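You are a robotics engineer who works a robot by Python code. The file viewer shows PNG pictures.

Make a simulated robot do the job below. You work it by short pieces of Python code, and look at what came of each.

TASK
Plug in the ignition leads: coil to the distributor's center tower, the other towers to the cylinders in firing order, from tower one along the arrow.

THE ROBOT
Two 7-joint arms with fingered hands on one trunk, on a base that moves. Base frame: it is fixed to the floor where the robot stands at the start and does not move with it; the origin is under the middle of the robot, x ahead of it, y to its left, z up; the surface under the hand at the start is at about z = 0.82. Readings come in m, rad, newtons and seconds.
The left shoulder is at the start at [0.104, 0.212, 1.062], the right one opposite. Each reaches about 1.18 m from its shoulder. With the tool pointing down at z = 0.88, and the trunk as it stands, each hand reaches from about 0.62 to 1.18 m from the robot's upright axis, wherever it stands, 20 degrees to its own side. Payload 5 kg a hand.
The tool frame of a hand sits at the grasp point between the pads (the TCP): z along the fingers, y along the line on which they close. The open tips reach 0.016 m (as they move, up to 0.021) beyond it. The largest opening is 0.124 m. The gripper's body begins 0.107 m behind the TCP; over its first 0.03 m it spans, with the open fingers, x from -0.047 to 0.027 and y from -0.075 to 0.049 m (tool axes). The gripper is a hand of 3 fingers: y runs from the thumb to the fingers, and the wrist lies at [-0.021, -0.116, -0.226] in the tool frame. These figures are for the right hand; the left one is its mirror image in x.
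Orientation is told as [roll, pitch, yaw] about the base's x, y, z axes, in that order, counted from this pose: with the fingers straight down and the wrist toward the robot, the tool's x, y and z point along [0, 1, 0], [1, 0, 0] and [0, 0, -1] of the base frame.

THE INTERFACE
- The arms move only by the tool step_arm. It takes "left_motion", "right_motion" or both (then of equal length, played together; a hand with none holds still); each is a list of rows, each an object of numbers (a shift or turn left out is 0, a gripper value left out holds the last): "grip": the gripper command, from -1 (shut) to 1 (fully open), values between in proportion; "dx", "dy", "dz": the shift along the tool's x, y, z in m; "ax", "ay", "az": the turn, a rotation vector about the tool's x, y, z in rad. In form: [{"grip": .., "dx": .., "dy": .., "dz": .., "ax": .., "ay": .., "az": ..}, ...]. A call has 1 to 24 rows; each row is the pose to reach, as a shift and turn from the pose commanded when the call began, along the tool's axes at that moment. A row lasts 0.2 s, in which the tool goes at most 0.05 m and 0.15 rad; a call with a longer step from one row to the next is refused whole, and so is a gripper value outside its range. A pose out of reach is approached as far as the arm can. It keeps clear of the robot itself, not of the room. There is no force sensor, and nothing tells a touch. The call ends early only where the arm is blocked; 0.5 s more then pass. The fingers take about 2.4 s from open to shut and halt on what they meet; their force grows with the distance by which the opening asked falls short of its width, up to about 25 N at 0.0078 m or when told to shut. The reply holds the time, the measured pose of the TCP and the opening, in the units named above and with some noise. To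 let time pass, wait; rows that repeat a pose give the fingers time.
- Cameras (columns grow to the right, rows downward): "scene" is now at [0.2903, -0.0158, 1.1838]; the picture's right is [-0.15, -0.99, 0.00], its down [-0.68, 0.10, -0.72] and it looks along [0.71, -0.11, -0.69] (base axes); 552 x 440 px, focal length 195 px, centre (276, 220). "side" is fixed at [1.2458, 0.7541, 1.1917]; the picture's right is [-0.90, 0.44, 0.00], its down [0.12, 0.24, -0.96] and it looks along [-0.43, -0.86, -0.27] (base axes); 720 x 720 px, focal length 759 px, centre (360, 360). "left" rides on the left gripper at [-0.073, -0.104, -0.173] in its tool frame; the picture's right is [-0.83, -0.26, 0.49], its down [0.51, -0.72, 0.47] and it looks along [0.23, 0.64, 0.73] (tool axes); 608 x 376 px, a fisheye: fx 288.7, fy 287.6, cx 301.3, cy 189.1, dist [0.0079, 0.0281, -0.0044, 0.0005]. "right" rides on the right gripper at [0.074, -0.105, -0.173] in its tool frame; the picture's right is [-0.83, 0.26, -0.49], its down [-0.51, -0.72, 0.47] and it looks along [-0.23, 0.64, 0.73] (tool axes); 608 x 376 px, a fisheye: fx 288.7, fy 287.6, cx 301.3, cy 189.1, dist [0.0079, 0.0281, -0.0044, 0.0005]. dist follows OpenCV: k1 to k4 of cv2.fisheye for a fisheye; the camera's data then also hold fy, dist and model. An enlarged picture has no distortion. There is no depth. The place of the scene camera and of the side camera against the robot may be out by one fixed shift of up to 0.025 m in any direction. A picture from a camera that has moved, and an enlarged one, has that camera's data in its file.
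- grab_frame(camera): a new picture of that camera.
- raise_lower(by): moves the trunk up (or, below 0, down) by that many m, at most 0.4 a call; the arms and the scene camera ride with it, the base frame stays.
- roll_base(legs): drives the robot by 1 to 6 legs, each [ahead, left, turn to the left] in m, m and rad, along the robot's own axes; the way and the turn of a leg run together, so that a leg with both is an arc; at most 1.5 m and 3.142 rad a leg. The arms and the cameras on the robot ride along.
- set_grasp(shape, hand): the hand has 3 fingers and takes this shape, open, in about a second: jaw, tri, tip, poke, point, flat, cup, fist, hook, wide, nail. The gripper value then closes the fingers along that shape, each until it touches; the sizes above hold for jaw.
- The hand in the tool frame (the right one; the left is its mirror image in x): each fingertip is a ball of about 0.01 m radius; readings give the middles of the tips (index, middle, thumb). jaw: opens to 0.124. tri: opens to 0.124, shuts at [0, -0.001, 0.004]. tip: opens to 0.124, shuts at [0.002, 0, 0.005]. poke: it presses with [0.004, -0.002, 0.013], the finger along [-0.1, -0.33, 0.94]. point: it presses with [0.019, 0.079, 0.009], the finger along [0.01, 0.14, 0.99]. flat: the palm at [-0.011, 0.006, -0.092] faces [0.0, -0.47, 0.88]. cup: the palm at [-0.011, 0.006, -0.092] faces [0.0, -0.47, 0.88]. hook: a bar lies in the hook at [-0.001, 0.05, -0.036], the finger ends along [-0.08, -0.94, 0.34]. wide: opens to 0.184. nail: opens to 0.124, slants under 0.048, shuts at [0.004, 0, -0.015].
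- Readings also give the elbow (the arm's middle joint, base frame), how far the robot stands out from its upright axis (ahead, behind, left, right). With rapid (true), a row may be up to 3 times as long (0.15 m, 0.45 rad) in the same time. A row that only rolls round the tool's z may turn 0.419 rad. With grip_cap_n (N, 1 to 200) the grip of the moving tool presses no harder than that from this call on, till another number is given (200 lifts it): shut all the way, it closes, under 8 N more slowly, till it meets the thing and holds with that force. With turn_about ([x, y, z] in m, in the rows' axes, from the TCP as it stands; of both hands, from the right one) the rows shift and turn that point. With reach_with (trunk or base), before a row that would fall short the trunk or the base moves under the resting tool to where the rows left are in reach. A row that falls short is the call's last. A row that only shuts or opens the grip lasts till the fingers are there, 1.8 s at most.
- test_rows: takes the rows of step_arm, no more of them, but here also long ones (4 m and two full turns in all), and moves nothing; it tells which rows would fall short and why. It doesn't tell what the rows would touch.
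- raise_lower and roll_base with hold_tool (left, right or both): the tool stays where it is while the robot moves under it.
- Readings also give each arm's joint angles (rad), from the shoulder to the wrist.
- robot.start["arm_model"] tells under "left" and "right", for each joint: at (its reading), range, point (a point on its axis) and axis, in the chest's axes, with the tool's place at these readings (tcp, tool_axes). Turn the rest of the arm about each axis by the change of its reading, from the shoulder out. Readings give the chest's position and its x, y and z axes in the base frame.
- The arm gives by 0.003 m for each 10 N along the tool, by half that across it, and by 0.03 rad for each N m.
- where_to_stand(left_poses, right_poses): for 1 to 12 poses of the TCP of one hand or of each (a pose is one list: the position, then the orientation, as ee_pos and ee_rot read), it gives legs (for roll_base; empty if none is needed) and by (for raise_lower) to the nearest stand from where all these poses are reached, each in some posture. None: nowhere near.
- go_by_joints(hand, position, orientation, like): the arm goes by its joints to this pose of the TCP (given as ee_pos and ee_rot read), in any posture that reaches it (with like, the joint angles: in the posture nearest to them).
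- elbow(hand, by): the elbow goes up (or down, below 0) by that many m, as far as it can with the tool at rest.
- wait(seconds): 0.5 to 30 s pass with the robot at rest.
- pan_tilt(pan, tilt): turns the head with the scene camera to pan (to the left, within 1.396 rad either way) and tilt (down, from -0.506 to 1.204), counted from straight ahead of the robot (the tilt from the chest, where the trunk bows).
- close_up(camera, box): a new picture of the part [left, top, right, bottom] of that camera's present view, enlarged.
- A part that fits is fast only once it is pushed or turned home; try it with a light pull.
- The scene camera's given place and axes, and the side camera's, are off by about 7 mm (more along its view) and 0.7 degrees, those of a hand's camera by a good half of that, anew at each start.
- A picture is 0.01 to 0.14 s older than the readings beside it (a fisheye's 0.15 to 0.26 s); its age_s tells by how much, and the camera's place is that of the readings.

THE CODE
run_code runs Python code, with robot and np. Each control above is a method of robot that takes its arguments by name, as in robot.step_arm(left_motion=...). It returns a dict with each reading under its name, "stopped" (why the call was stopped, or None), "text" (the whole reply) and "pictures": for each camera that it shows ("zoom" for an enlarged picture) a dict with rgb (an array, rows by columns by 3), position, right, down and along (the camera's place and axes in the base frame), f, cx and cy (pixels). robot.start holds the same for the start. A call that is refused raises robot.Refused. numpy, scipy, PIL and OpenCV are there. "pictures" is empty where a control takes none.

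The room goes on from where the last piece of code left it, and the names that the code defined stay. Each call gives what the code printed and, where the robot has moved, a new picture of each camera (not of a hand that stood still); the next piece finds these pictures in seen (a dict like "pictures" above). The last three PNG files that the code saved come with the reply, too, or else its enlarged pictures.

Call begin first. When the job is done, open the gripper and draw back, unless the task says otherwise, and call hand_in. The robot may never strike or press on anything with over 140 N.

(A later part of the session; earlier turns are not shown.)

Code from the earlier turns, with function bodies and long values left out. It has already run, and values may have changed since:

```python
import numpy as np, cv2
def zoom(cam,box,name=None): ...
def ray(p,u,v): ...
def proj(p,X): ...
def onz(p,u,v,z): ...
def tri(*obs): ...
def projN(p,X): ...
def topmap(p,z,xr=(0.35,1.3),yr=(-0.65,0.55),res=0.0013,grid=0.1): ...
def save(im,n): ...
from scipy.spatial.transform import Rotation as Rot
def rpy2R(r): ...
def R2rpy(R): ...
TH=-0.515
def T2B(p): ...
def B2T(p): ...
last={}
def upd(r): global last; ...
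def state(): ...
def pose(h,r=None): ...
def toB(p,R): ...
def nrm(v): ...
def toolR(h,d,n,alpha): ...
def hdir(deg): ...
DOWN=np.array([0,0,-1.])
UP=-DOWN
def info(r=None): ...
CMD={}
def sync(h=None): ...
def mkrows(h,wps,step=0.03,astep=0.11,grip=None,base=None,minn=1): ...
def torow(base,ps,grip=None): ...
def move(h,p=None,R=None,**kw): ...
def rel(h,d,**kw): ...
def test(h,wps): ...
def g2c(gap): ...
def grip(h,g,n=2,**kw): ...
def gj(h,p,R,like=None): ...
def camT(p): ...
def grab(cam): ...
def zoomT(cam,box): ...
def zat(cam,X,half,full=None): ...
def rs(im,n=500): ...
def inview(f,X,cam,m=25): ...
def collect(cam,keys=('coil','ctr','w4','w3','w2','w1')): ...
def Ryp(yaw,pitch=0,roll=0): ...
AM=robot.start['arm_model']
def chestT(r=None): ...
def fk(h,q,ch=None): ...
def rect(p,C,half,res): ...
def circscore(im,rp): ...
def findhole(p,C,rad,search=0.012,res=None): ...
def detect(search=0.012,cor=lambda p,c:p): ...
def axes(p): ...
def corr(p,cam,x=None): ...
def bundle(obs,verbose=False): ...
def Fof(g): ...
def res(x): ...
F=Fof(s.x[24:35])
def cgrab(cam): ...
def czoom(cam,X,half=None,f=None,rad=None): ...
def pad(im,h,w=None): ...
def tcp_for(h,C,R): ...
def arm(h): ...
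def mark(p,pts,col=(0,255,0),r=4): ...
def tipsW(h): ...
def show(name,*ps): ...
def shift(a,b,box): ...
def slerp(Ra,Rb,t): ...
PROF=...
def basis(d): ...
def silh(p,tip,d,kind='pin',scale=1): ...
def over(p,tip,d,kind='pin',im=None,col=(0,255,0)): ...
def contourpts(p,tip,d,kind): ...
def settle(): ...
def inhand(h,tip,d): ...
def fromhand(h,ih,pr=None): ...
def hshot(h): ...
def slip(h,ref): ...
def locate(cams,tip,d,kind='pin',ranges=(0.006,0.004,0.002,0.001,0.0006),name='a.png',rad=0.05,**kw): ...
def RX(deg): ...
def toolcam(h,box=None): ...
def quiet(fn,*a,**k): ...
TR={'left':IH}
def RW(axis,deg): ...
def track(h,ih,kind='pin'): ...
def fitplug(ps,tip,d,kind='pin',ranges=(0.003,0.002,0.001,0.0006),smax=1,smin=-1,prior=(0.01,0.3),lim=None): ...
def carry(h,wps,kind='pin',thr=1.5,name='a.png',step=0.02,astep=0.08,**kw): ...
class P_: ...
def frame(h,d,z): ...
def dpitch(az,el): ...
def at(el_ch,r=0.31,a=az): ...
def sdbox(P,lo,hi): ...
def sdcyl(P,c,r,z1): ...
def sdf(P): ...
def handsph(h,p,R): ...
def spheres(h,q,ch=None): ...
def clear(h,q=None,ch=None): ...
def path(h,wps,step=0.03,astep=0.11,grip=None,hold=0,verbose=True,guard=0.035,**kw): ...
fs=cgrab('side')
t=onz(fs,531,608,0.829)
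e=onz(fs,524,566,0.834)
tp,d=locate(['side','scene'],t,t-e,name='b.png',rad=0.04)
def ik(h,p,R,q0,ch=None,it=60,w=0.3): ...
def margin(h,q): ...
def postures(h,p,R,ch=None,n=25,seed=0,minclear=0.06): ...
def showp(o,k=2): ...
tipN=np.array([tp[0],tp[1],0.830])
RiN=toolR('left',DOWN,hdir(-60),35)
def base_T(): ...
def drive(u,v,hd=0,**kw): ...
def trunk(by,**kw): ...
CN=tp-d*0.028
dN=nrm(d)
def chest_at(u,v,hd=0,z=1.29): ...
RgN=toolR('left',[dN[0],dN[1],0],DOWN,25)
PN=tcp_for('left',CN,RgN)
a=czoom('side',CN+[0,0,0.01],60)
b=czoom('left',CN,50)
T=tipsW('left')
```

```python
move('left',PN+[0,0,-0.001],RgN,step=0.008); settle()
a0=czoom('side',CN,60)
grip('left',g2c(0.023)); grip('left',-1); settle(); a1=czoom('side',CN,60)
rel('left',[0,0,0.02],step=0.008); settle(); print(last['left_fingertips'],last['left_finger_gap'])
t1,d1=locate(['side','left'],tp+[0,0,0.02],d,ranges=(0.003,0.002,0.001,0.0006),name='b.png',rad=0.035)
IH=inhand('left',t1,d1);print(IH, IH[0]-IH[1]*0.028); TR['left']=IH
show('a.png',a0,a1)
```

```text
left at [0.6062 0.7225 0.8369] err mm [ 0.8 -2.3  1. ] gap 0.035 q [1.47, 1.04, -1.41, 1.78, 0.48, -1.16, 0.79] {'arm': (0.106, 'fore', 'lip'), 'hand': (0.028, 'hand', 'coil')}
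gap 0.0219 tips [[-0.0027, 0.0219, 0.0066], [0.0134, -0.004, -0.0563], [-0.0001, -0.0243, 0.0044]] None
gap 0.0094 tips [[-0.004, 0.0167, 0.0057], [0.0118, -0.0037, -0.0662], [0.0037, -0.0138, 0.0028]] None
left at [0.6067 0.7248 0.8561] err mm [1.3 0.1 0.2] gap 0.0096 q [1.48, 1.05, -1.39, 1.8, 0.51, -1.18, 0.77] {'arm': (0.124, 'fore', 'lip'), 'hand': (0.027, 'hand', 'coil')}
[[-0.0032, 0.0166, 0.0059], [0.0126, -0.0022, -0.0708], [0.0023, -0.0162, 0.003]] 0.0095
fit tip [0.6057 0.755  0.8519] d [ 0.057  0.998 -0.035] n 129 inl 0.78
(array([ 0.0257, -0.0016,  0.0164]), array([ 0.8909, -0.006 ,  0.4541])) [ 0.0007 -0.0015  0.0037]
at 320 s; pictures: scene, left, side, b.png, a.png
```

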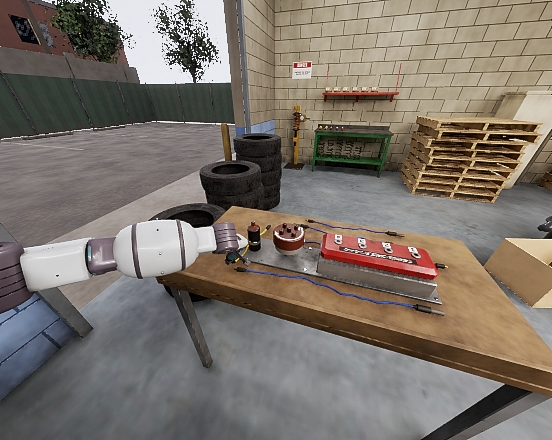

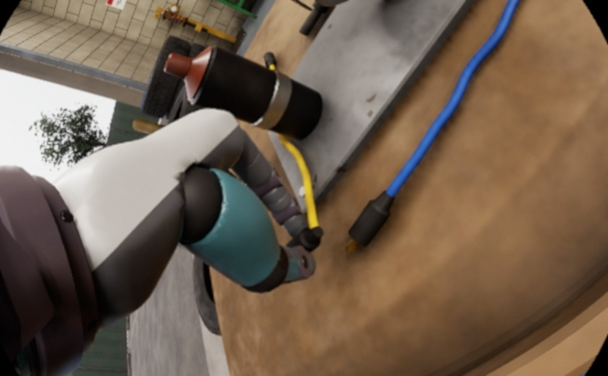

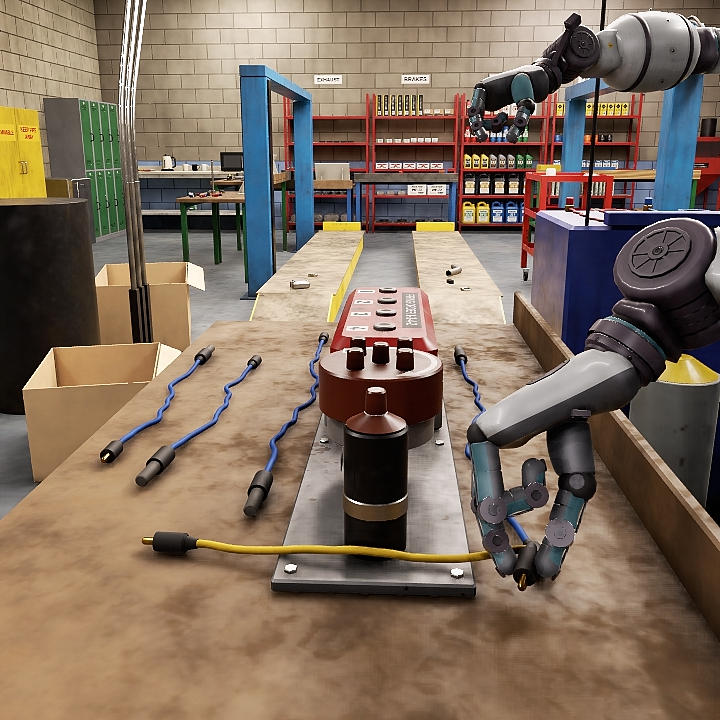

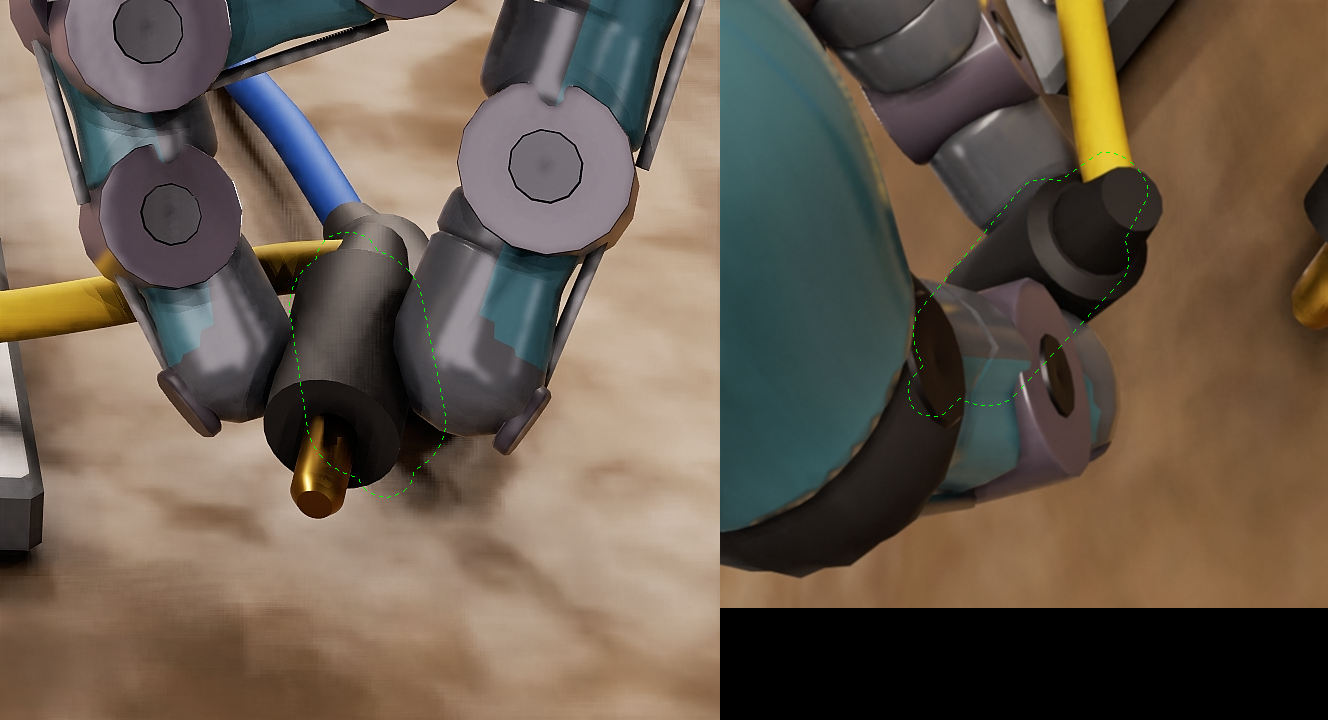

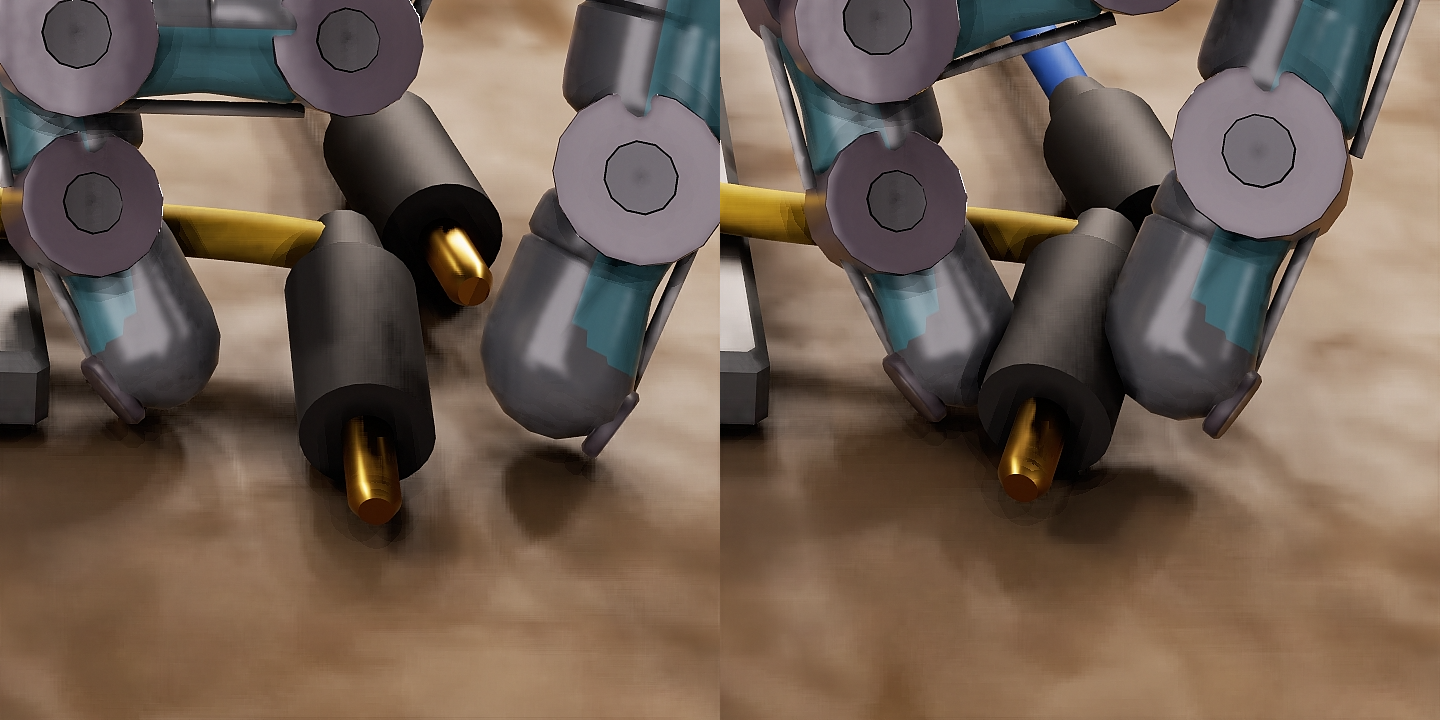

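```python
def onsphere(p,u,v,c,L,guess):
    o,r=ray(p,u,v); b=r@(o-c); disc=b*b-((o-c)@(o-c)-L*L); 
    if disc<0: return o-b*r
    X=[o+(-b+s*np.sqrt(disc))*r for s in(1,-1)]; return min(X,key=lambda x:np.linalg.norm(x-guess))
cen=tp+[0,0,0.02]-d*0.027
ps=[czoom(c,cen,rad=0.035) for c in('side','left')]
tail=tri((ps[0],365,218),(ps[1],408,198)); print(tail)
t0=onsphere(ps[0],315,503,tail[0],0.054,t1)
t1,d1=fitplug(ps,t0,t0-tail[0],ranges=(0.002,0.001,0.0006)); IH=inhand('left',t1,d1);print(IH, IH[0]-IH[1]*0.028)
ims=[rs(over(ps[0],t1,d1),480)]
for cap in (12,6):
    grip('left',-1,n=5,grip_cap_n=cap); upd(robot.wait(seconds=1))
    t1,d1=quiet(locate,['side','left'],t1,d1,ranges=(0.003,0.002,0.001,0.0006),name=None,rad=0.035); ih=inhand('left',t1,d1); print(cap,ih[1],ih[0]-ih[1]*0.028)
    ims.append(rs(over(czoom('side',cen,rad=0.035),t1,d1),480))
ims.append(rs(over(czoom('left',cen,rad=0.035),t1,d1),480))
show('a.png',*ims)
```

```text
(array([0.5983, 0.698 , 0.8574]), array([0.0018, 0.0018]))
fit tip [0.614  0.7496 0.8446] d [ 0.306  0.931 -0.199] n 183 inl 0.83
(array([0.0182, 0.0071, 0.0209]), array([0.7758, 0.2465, 0.5808])) [-0.0036  0.0002  0.0047]
gap 0.0067 tips [[-0.0032, 0.0166, 0.0059], [0.0126, -0.0022, -0.0708], [0.0031, -0.0154, 0.0039]] None
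12 [0.7942 0.2545 0.5518] [-0.0024  0.0001  0.0054]
gap 0.0099 tips [[-0.0016, 0.0165, 0.0064], [0.0134, -0.0034, -0.0649], [0.003, -0.0175, 0.0032]] None
6 [0.8083 0.1895 0.5574] [-0.0032  0.      0.0052]
at 324 s; pictures: scene, side, a.png
```

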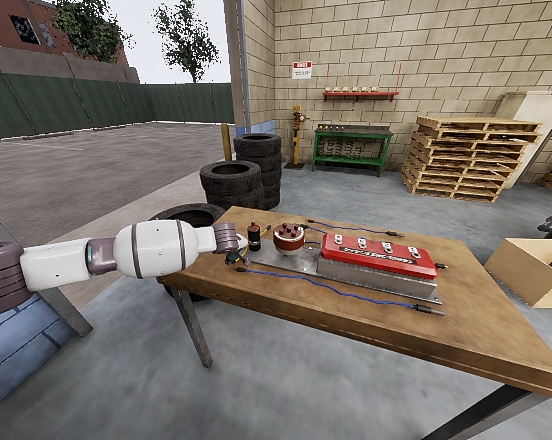

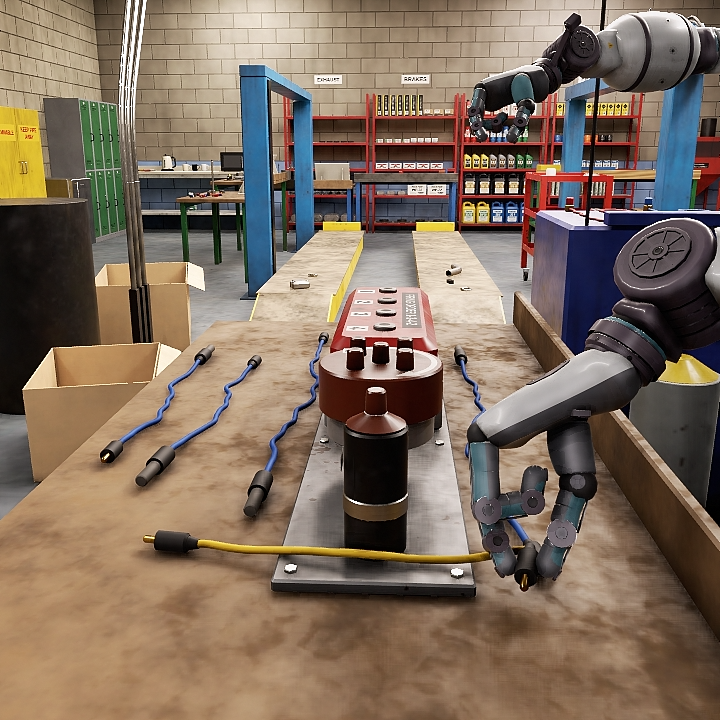

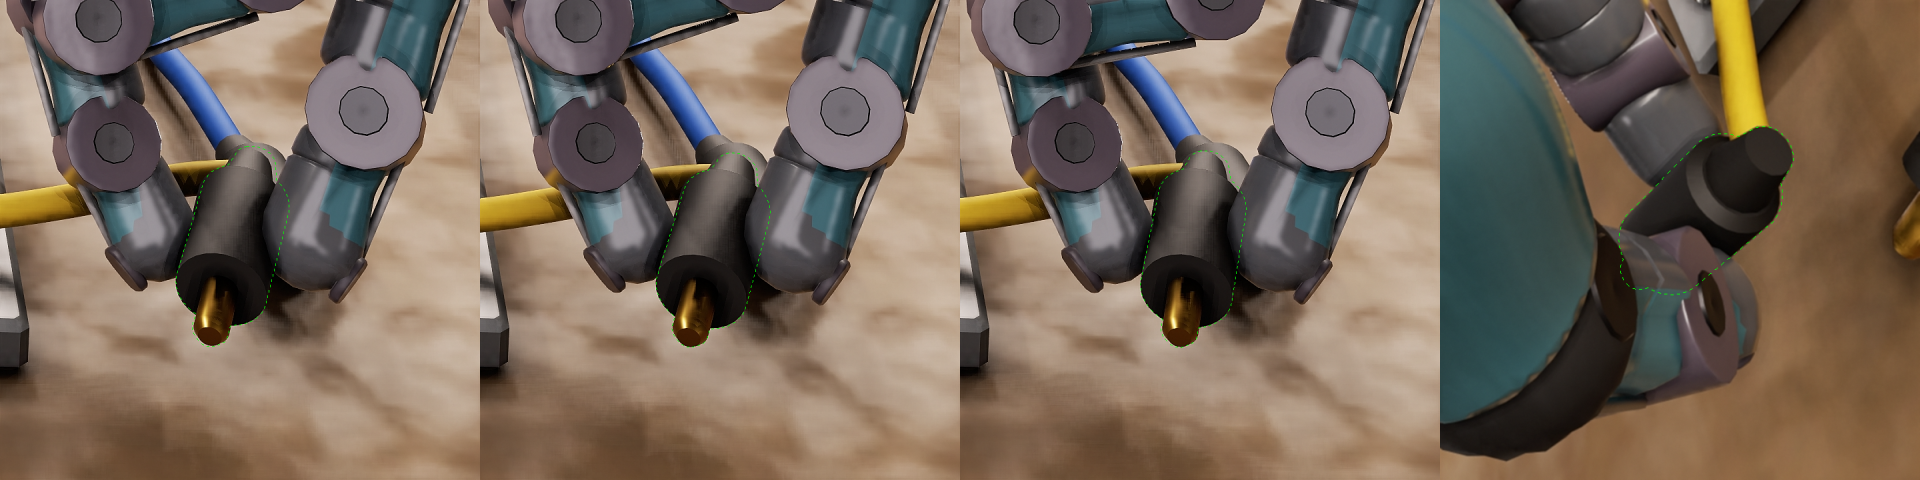

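```python
def R_for(ihd,az,dw=DOWN):
    a=nrm(ihd); b=nrm(np.array([0,0,1.])-a*a[2]); dw=nrm(dw); n=hdir(az); n=nrm(n-dw*(n@dw))
    return np.stack([dw,n,np.cross(dw,n)],1)@np.stack([a,b,np.cross(a,b)],1).T
grip('left',-1,n=4,grip_cap_n=12); settle()
t1,d1=locate(['side','left'],t1,d1,ranges=(0.002,0.001,0.0006),name=None,rad=0.035); IH=inhand('left',t1,d1); TR['left']=IH
RiN=R_for(IH[1],-65); Pi=F['coil']+[0,0,0.012]-RiN@IH[0]
Wp=[([0.62,0.735,0.90],RgN),([0.64,0.76,0.95],slerp(RgN,RiN,0.25)),([0.665,0.76,1.0],slerp(RgN,RiN,0.5)),([0.70,0.73,1.035],slerp(RgN,RiN,0.8)),(Pi+[0,0,0.008],RiN)]
print(test('left',Wp))
ok=carry('left',Wp,thr=2.5); print(clear('left'),last['left_joint angles'])
```

```text
gap 0.0081 tips [[-0.0023, 0.0163, 0.0068], [0.0121, -0.0036, -0.0694], [0.0041, -0.0169, 0.0022]] None
fit tip [0.6135 0.7506 0.8449] d [ 0.298  0.939 -0.174] n 189 inl 0.86
every row is in reach
left fingertips at the last pose, as now bent (base frame): [[0.982, 0.223, 1.026], [0.964, 0.291, 1.061], [0.949, 0.226, 1.03]]
[0.62  0.735 0.9  ] gap 0.0084 tail [-0.3  0.7] tips [[-2, 16, 7], [11, -3, -70], [4, -17, 2]] elb [0.15 0.93 1.18] wr [0.5  0.67 1.11]
[0.64 0.76 0.95] gap 0.0085 tail [-0.3  0.3] tips [[-2, 16, 7], [11, -3, -70], [4, -16, 3]] elb [0.12 0.95 1.2 ] wr [0.52 0.75 1.17]
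[0.665 0.76  1.   ] gap 0.0085 tail [-0.2  0.3] tips [[-2, 16, 7], [11, -3, -70], [4, -16, 3]] elb [0.11 0.96 1.2 ] wr [0.53 0.81 1.21]
[0.7   0.73  1.035] gap 0.0085 tail [-0.2  0.4] tips [[-2, 16, 7], [11, -3, -70], [4, -16, 3]] elb [0.11 0.95 1.19] wr [0.54 0.82 1.21]
[0.728 0.674 1.03 ] gap 0.0084 tail [-0.   0.7] tips [[-2, 16, 7], [11, -3, -70], [4, -16, 3]] elb [0.13 0.94 1.16] wr [0.55 0.79 1.17]
{'arm': (0.192, 'fore', 'lip'), 'hand': (0.066, 'hand', 'coil')} [1.419, 1.086, -1.044, 1.588, 1.21, -0.661, 1.527]
at 338 s; pictures: scene, left, side, a.png
```

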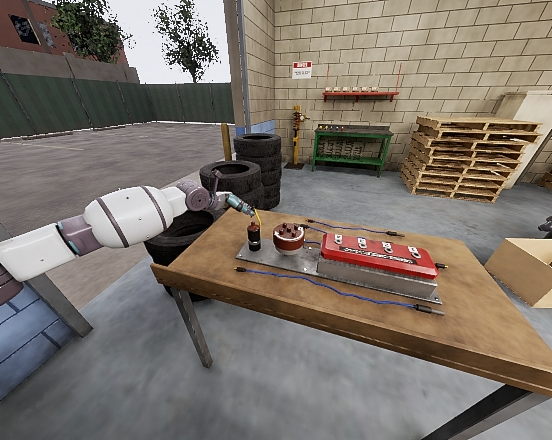

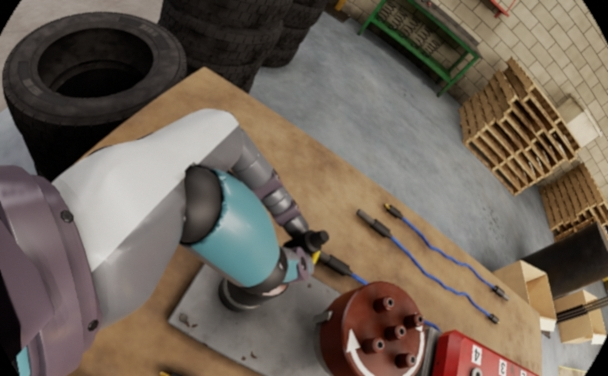

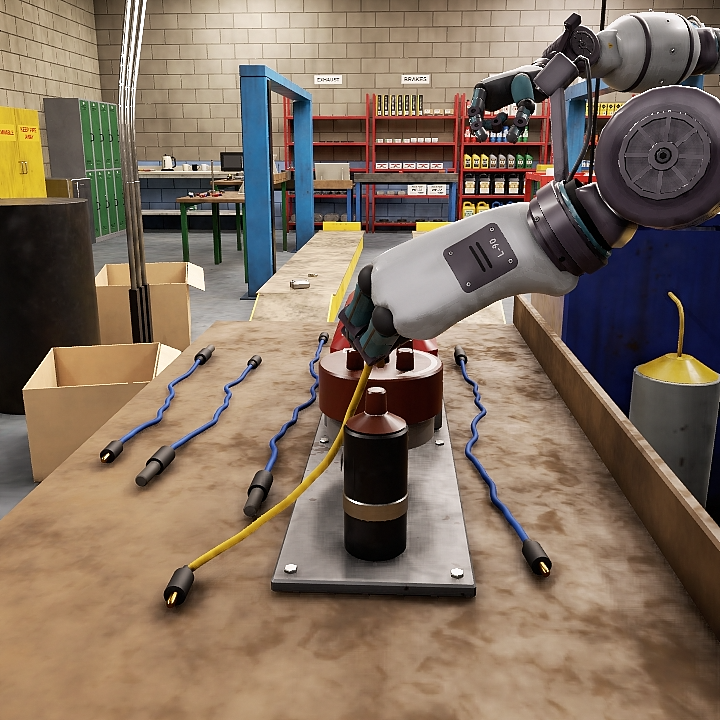

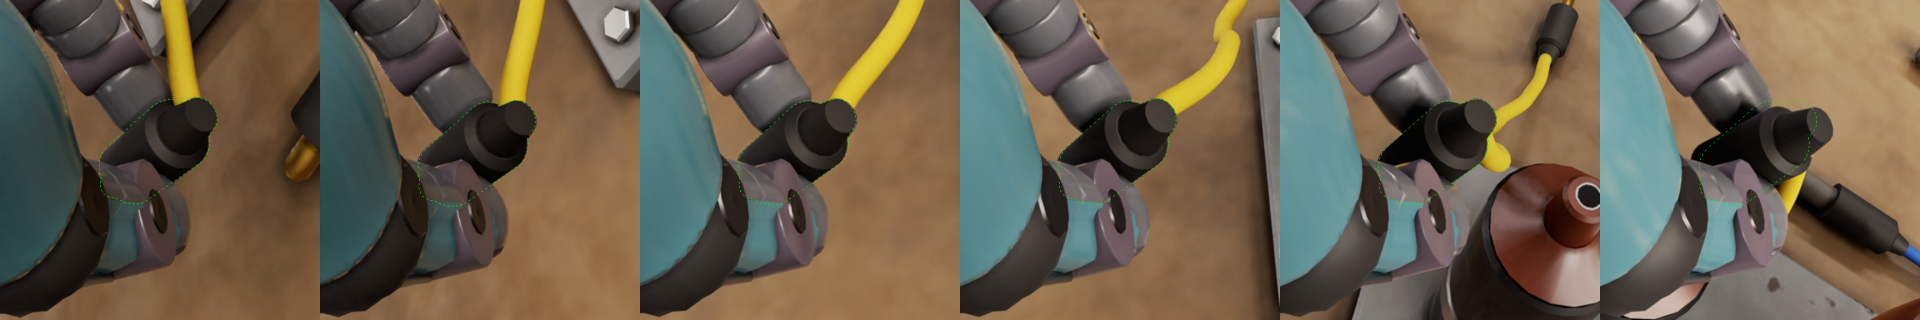

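```python
t0,d0=fromhand('left',IH); cen=t0-d0*0.027
ps=[czoom('side',cen-[0,0,0.02],60),czoom('left',cen,rad=0.04),czoom('scene',cen,46)]
show('a.png',*[over(p,t0,d0,im=mark(p,[F['coil']])) for p in ps]); print(last['left_fingertips'])
```

```text
[[-0.0023, 0.0163, 0.0068], [0.0112, -0.003, -0.0703], [0.0037, -0.016, 0.003]]
at 338 s; pictures: a.png
```

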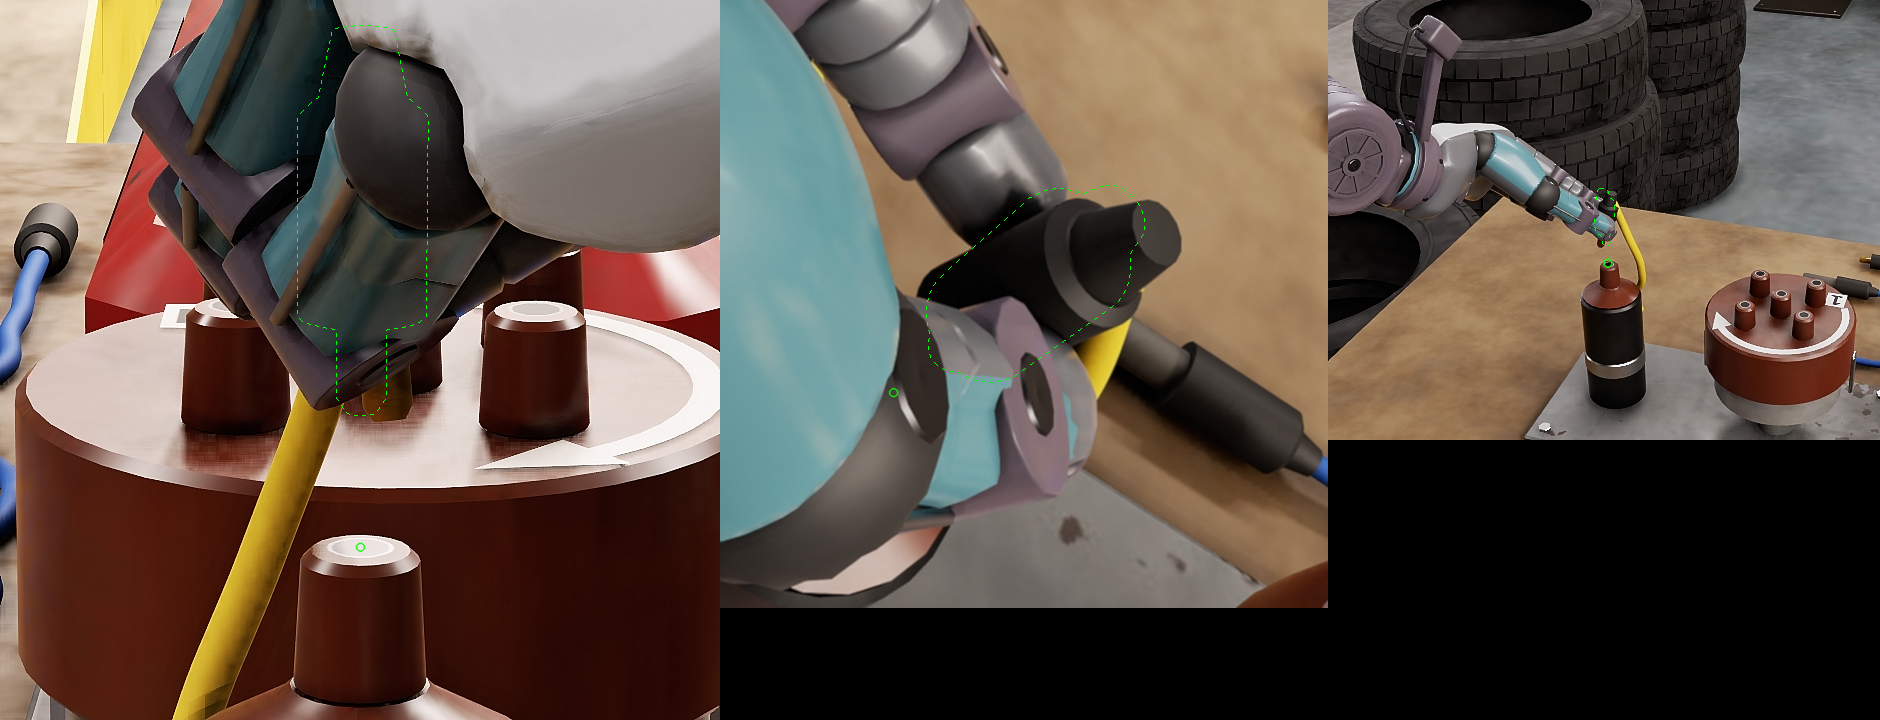

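```python
def refine(p,keys,search=0.008,minsc=0.7,verbose=True):
    obs=[]
    for k in keys:
        uv=proj(p,F[k]); h,w=p['rgb'].shape[:2]
        if not(8<uv[0]<w-8 and 8<uv[1]<h-8): continue
        X,sc,r,_=findhole(p,F[k],0.0072 if k[0]=='w' else 0.0037,search)
        if sc>minsc: obs.append((k,nrm(X-p['position']),nrm(F[k]-p['position']),np.linalg.norm(F[k]-p['position'])))
    if not obs:
        if verbose: print('refine: none')
        return p
    rv=np.array([np.cross(a,b) for k,a,b,L in obs]); med=np.median(rv,0); L=obs[0][3]
    ok=np.linalg.norm(rv-med,axis=1)*L<0.001
    if ok.any(): med=rv[ok].mean(0)
    Q=Rot.from_rotvec(med).as_matrix(); q=dict(p)
    for k in('right','down','along'): q[k]=Q@p[k]
    if verbose: print('refine',p.get('cam'),[o[0] for o,g in zip(obs,ok) if g],'shift mm',(np.linalg.norm(med)*L*1000).round(1))
    return q
TW=['coil','ctr','t1','t2','t3','t4']
ps[2]=refine(ps[2],TW,0.012)
tipg=tri((ps[0],388,415),(ps[2],272,246)); print(tipg)
tail=onsphere(ps[1],438,230,tipg[0],0.054,t0-d0*0.054); print(tail)
t1,d1=fitplug(ps,tipg[0],tipg[0]-tail,ranges=(0.0015,0.001,0.0006),lim=[(0,0.007),(0.036,1),None],prior=(0.002,0.1))
show('a.png',*[over(p,t1,d1,im=mark(p,[F['coil']])) for p in ps]); print(t1-F['coil'],inhand('left',t1,d1),IH)
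```

```text
refine scene ['coil', 'ctr', 't1', 't2', 't3', 't4'] shift mm 1.7
(array([0.7275, 0.6747, 1.0026]), array([0.0002, 0.0002]))
[0.7341 0.6628 1.0549]
fit tip [0.7273 0.6748 1.0023] d [-0.127  0.225 -0.966] n 233 inl 0.5
[-0.0042  0.0058  0.0206] (array([0.0229, 0.0062, 0.0149]), array([0.9098, 0.2528, 0.3291])) (array([0.0192, 0.0065, 0.0211]), array([0.7926, 0.238 , 0.5613]))
at 338 s; pictures: a.png
```

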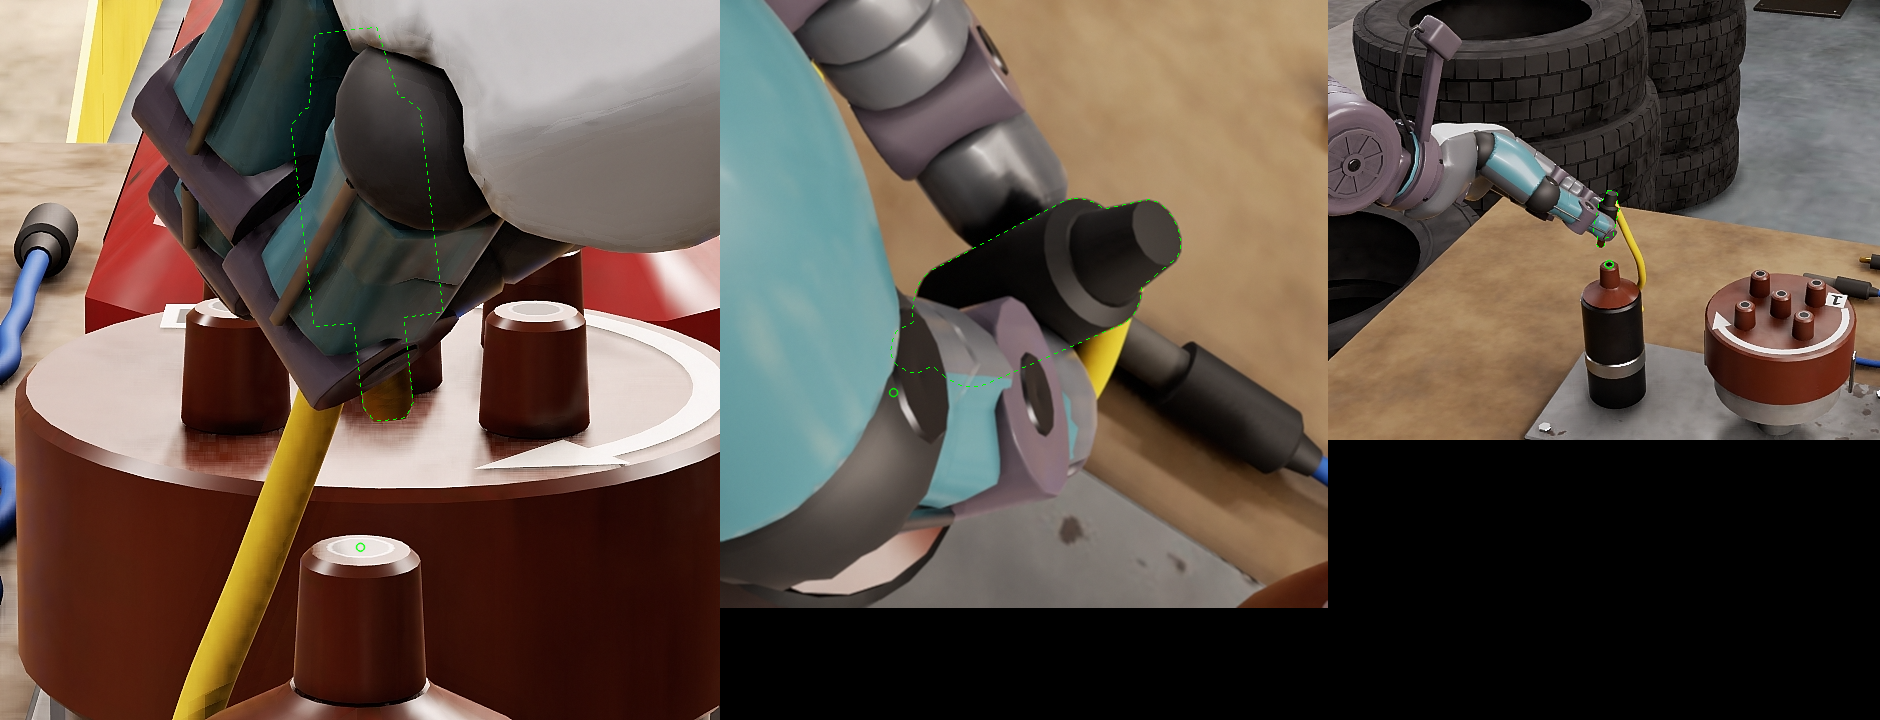

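```python
IH=inhand('left',t1,d1)
def aim(h,ih,target,az,dw=DOWN,**kw):
    R=R_for(ih[1],az,dw); p=np.array(target)-R@ih[0]
    ok=move(h,p,R,step=kw.pop('step',0.01),astep=0.06,**kw); settle(); return ok
def measure(h,ih,cams,lims,kind='pin',name='a.png',ranges=(0.003,0.002,0.001,0.0006),marks=(),land=TW,prior=(0.002,0.1)):
    t0,d0=fromhand(h,ih); L=PROF[kind][-1][0]; cen=t0-d0*L*0.4; ps=[]
    for c in cams:
        p=czoom(c,cen,rad=0.045 if kind=='pin' else 0.06)
        if c=='scene': p=refine(p,land,0.008)
        ps.append(p)
    t,d=fitplug(ps,t0,d0,kind,ranges=ranges,lim=lims,prior=prior)
    ims=[]
    for p in ps:
        im=over(p,t,d,kind,im=mark(p,marks,(255,0,0),2))
        if p['cam']=='scene':
            k=int(0.06*p['f']/np.linalg.norm(cen-p['position'])); uv=proj(p,cen).astype(int); k=min(k,220)
            x0=int(np.clip(uv[0]-k,0,im.shape[1]-2*k));y0=int(np.clip(uv[1]-k,0,im.shape[0]-2*k)); im=cv2.resize(im[y0:y0+2*k,x0:x0+2*k],(608,608),interpolation=cv2.INTER_CUBIC)
        ims.append(im)
    if name: show(name,*ims)
    global PS; PS=ps
    return t,d
aim('left',IH,F['coil']+[0,0,0.010],-50)
t1,d1=measure('left',IH,['side','left','scene'],[(0,0.007),(0.036,1),None],marks=[F['coil']])
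print((t1-F['coil'])*1000,inhand('left',t1,d1),IH)
```

```text
left at [0.7278 0.6749 1.0198] err mm [0.2 1.  0.8] gap 0.0081 q [1.15, 1.07, -0.86, 1.7, 0.63, -0.52, 2.22] {'arm': (0.137, 'fore', 'lip'), 'hand': (0.049, 'hand', 'coil')}
refine scene ['coil', 'ctr', 't1', 't2', 't3', 't4'] shift mm 1.7
fit tip [0.7315 0.6688 0.9906] d [-0.008  0.007 -1.   ] n 214 inl 0.52
[-0.0266 -0.2082  8.9668] (array([0.0239, 0.0063, 0.0154]), array([0.9136, 0.2523, 0.319 ])) (array([0.0229, 0.0062, 0.0149]), array([0.9098, 0.2528, 0.3291]))
at 340 s; pictures: scene, left, side, a.png
```

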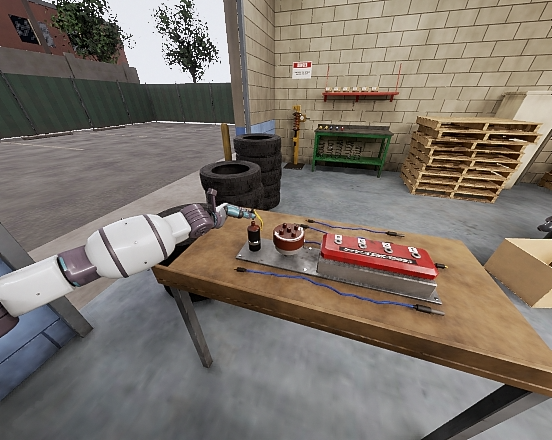

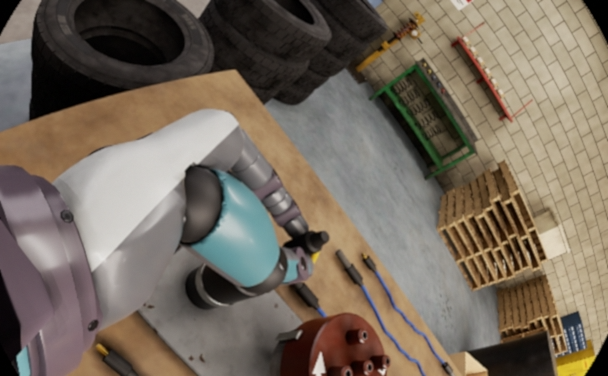

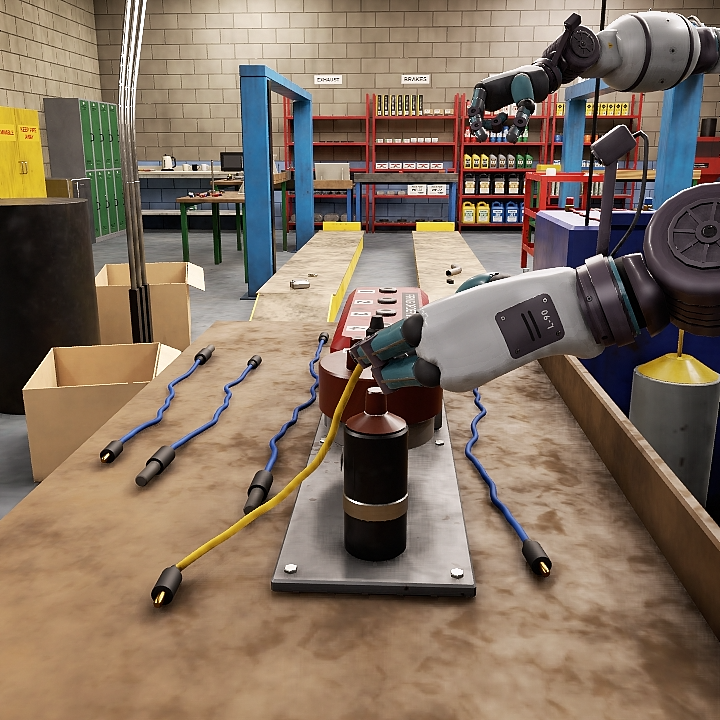

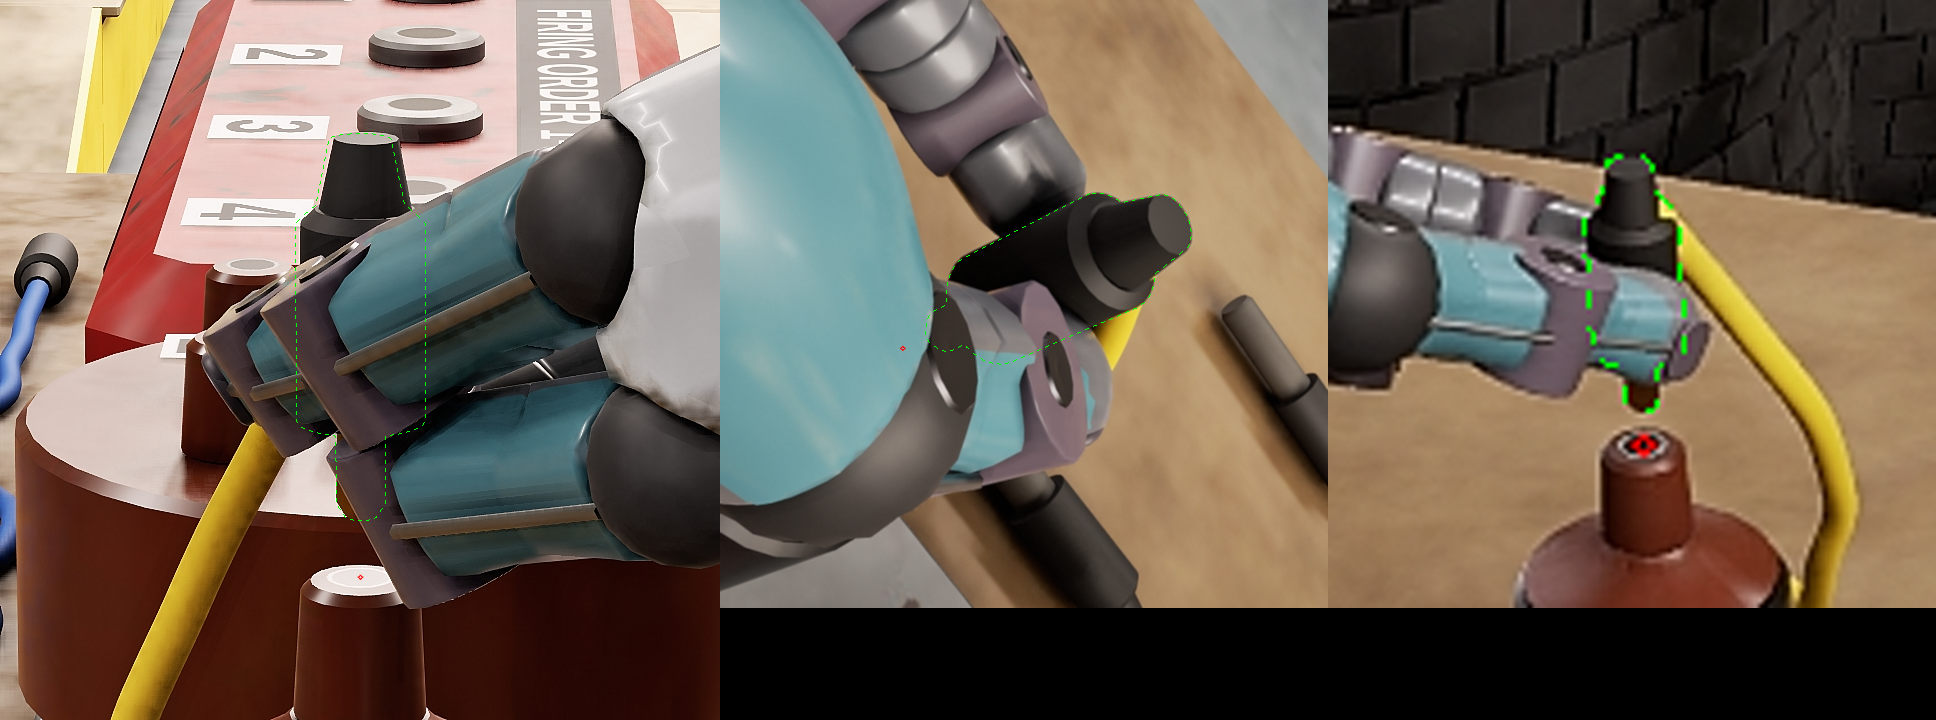

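```python
IH=inhand('left',t1,d1)
fs=cgrab('side'); cen=F['coil']+[0,0,0.03]
a0=czoom('side',cen,60,fs); uv=proj(a0,t1-d1*0.054).astype(int); box=(uv[0]-50,uv[1]-15,uv[0]+50,uv[1]+70)
mmpx=np.linalg.norm(cen-a0['position'])/a0['f']*1000
P0=CMD['left'][0].copy()+[0.0003,0,0]; ims=[]
for dz in (7,12,17,21,24):
    move('left',P0-[0,0,dz/1000],step=0.004,verbose=False); settle()
    a=czoom('side',cen,60,fs); s=shift(a0,a,box); s2=shift(a0,a,(480,int(uv[1])+40,680,int(uv[1])+200))
    print(dz,'tail mm',round(s[0]*mmpx,1),round(s[1]*mmpx/0.96,1),s[2],'hand',round(s2[1]*mmpx/0.96,1),'err',((pose('left')[0]-CMD['left'][0])*1000).round(1),last['left_fingertips'][::2]); ims.append(rs(a['rgb'],390))
    if dz-s[1]*mmpx/0.96>4: break
show('b.png',*ims)
t2,d2=measure('left',IH,['side','left','scene'],[(0.04,1),(0.036,1),(0.04,1)],marks=[F['coil']],ranges=(0.005,0.003,0.002,0.001,0.0006)); print((t2-F['coil'])*1000)
```

```text
7 tail mm -0.1 6.4 0.86 hand 7.7 err [-0.3 -0.1  1.1] [[-0.002, 0.0148, 0.0052], [0.0049, -0.0155, 0.0026]]
12 tail mm -1.3 11.2 0.88 hand 13.4 err [ 0.2 -0.4  0.9] [[-0.0019, 0.0158, 0.0062], [0.0049, -0.0155, 0.0026]]
17 tail mm -0.3 14.0 0.86 hand 17.7 err [0.3 0.8 2.5] [[-0.0025, 0.0143, 0.0049], [0.0055, -0.016, 0.0032]]
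21 tail mm 25.1 27.6 0.73 hand 22.1 err [0.2 0.6 3.3] [[-0.0025, 0.0143, 0.0049], [0.0055, -0.016, 0.0032]]
24 tail mm 25.0 29.9 0.73 hand 24.4 err [-0.5  1.   4.8] [[-0.0025, 0.0143, 0.0049], [0.0037, -0.0162, 0.0028]]
refine scene ['ctr', 't1', 't2', 't3', 't4'] shift mm 1.7
fit tip [0.7307 0.6688 0.9728] d [-0.01   0.011 -1.   ] n 139 inl 0.8
[-0.8487 -0.211  -8.9096]
at 347 s; pictures: scene, left, side, b.png, a.png
```

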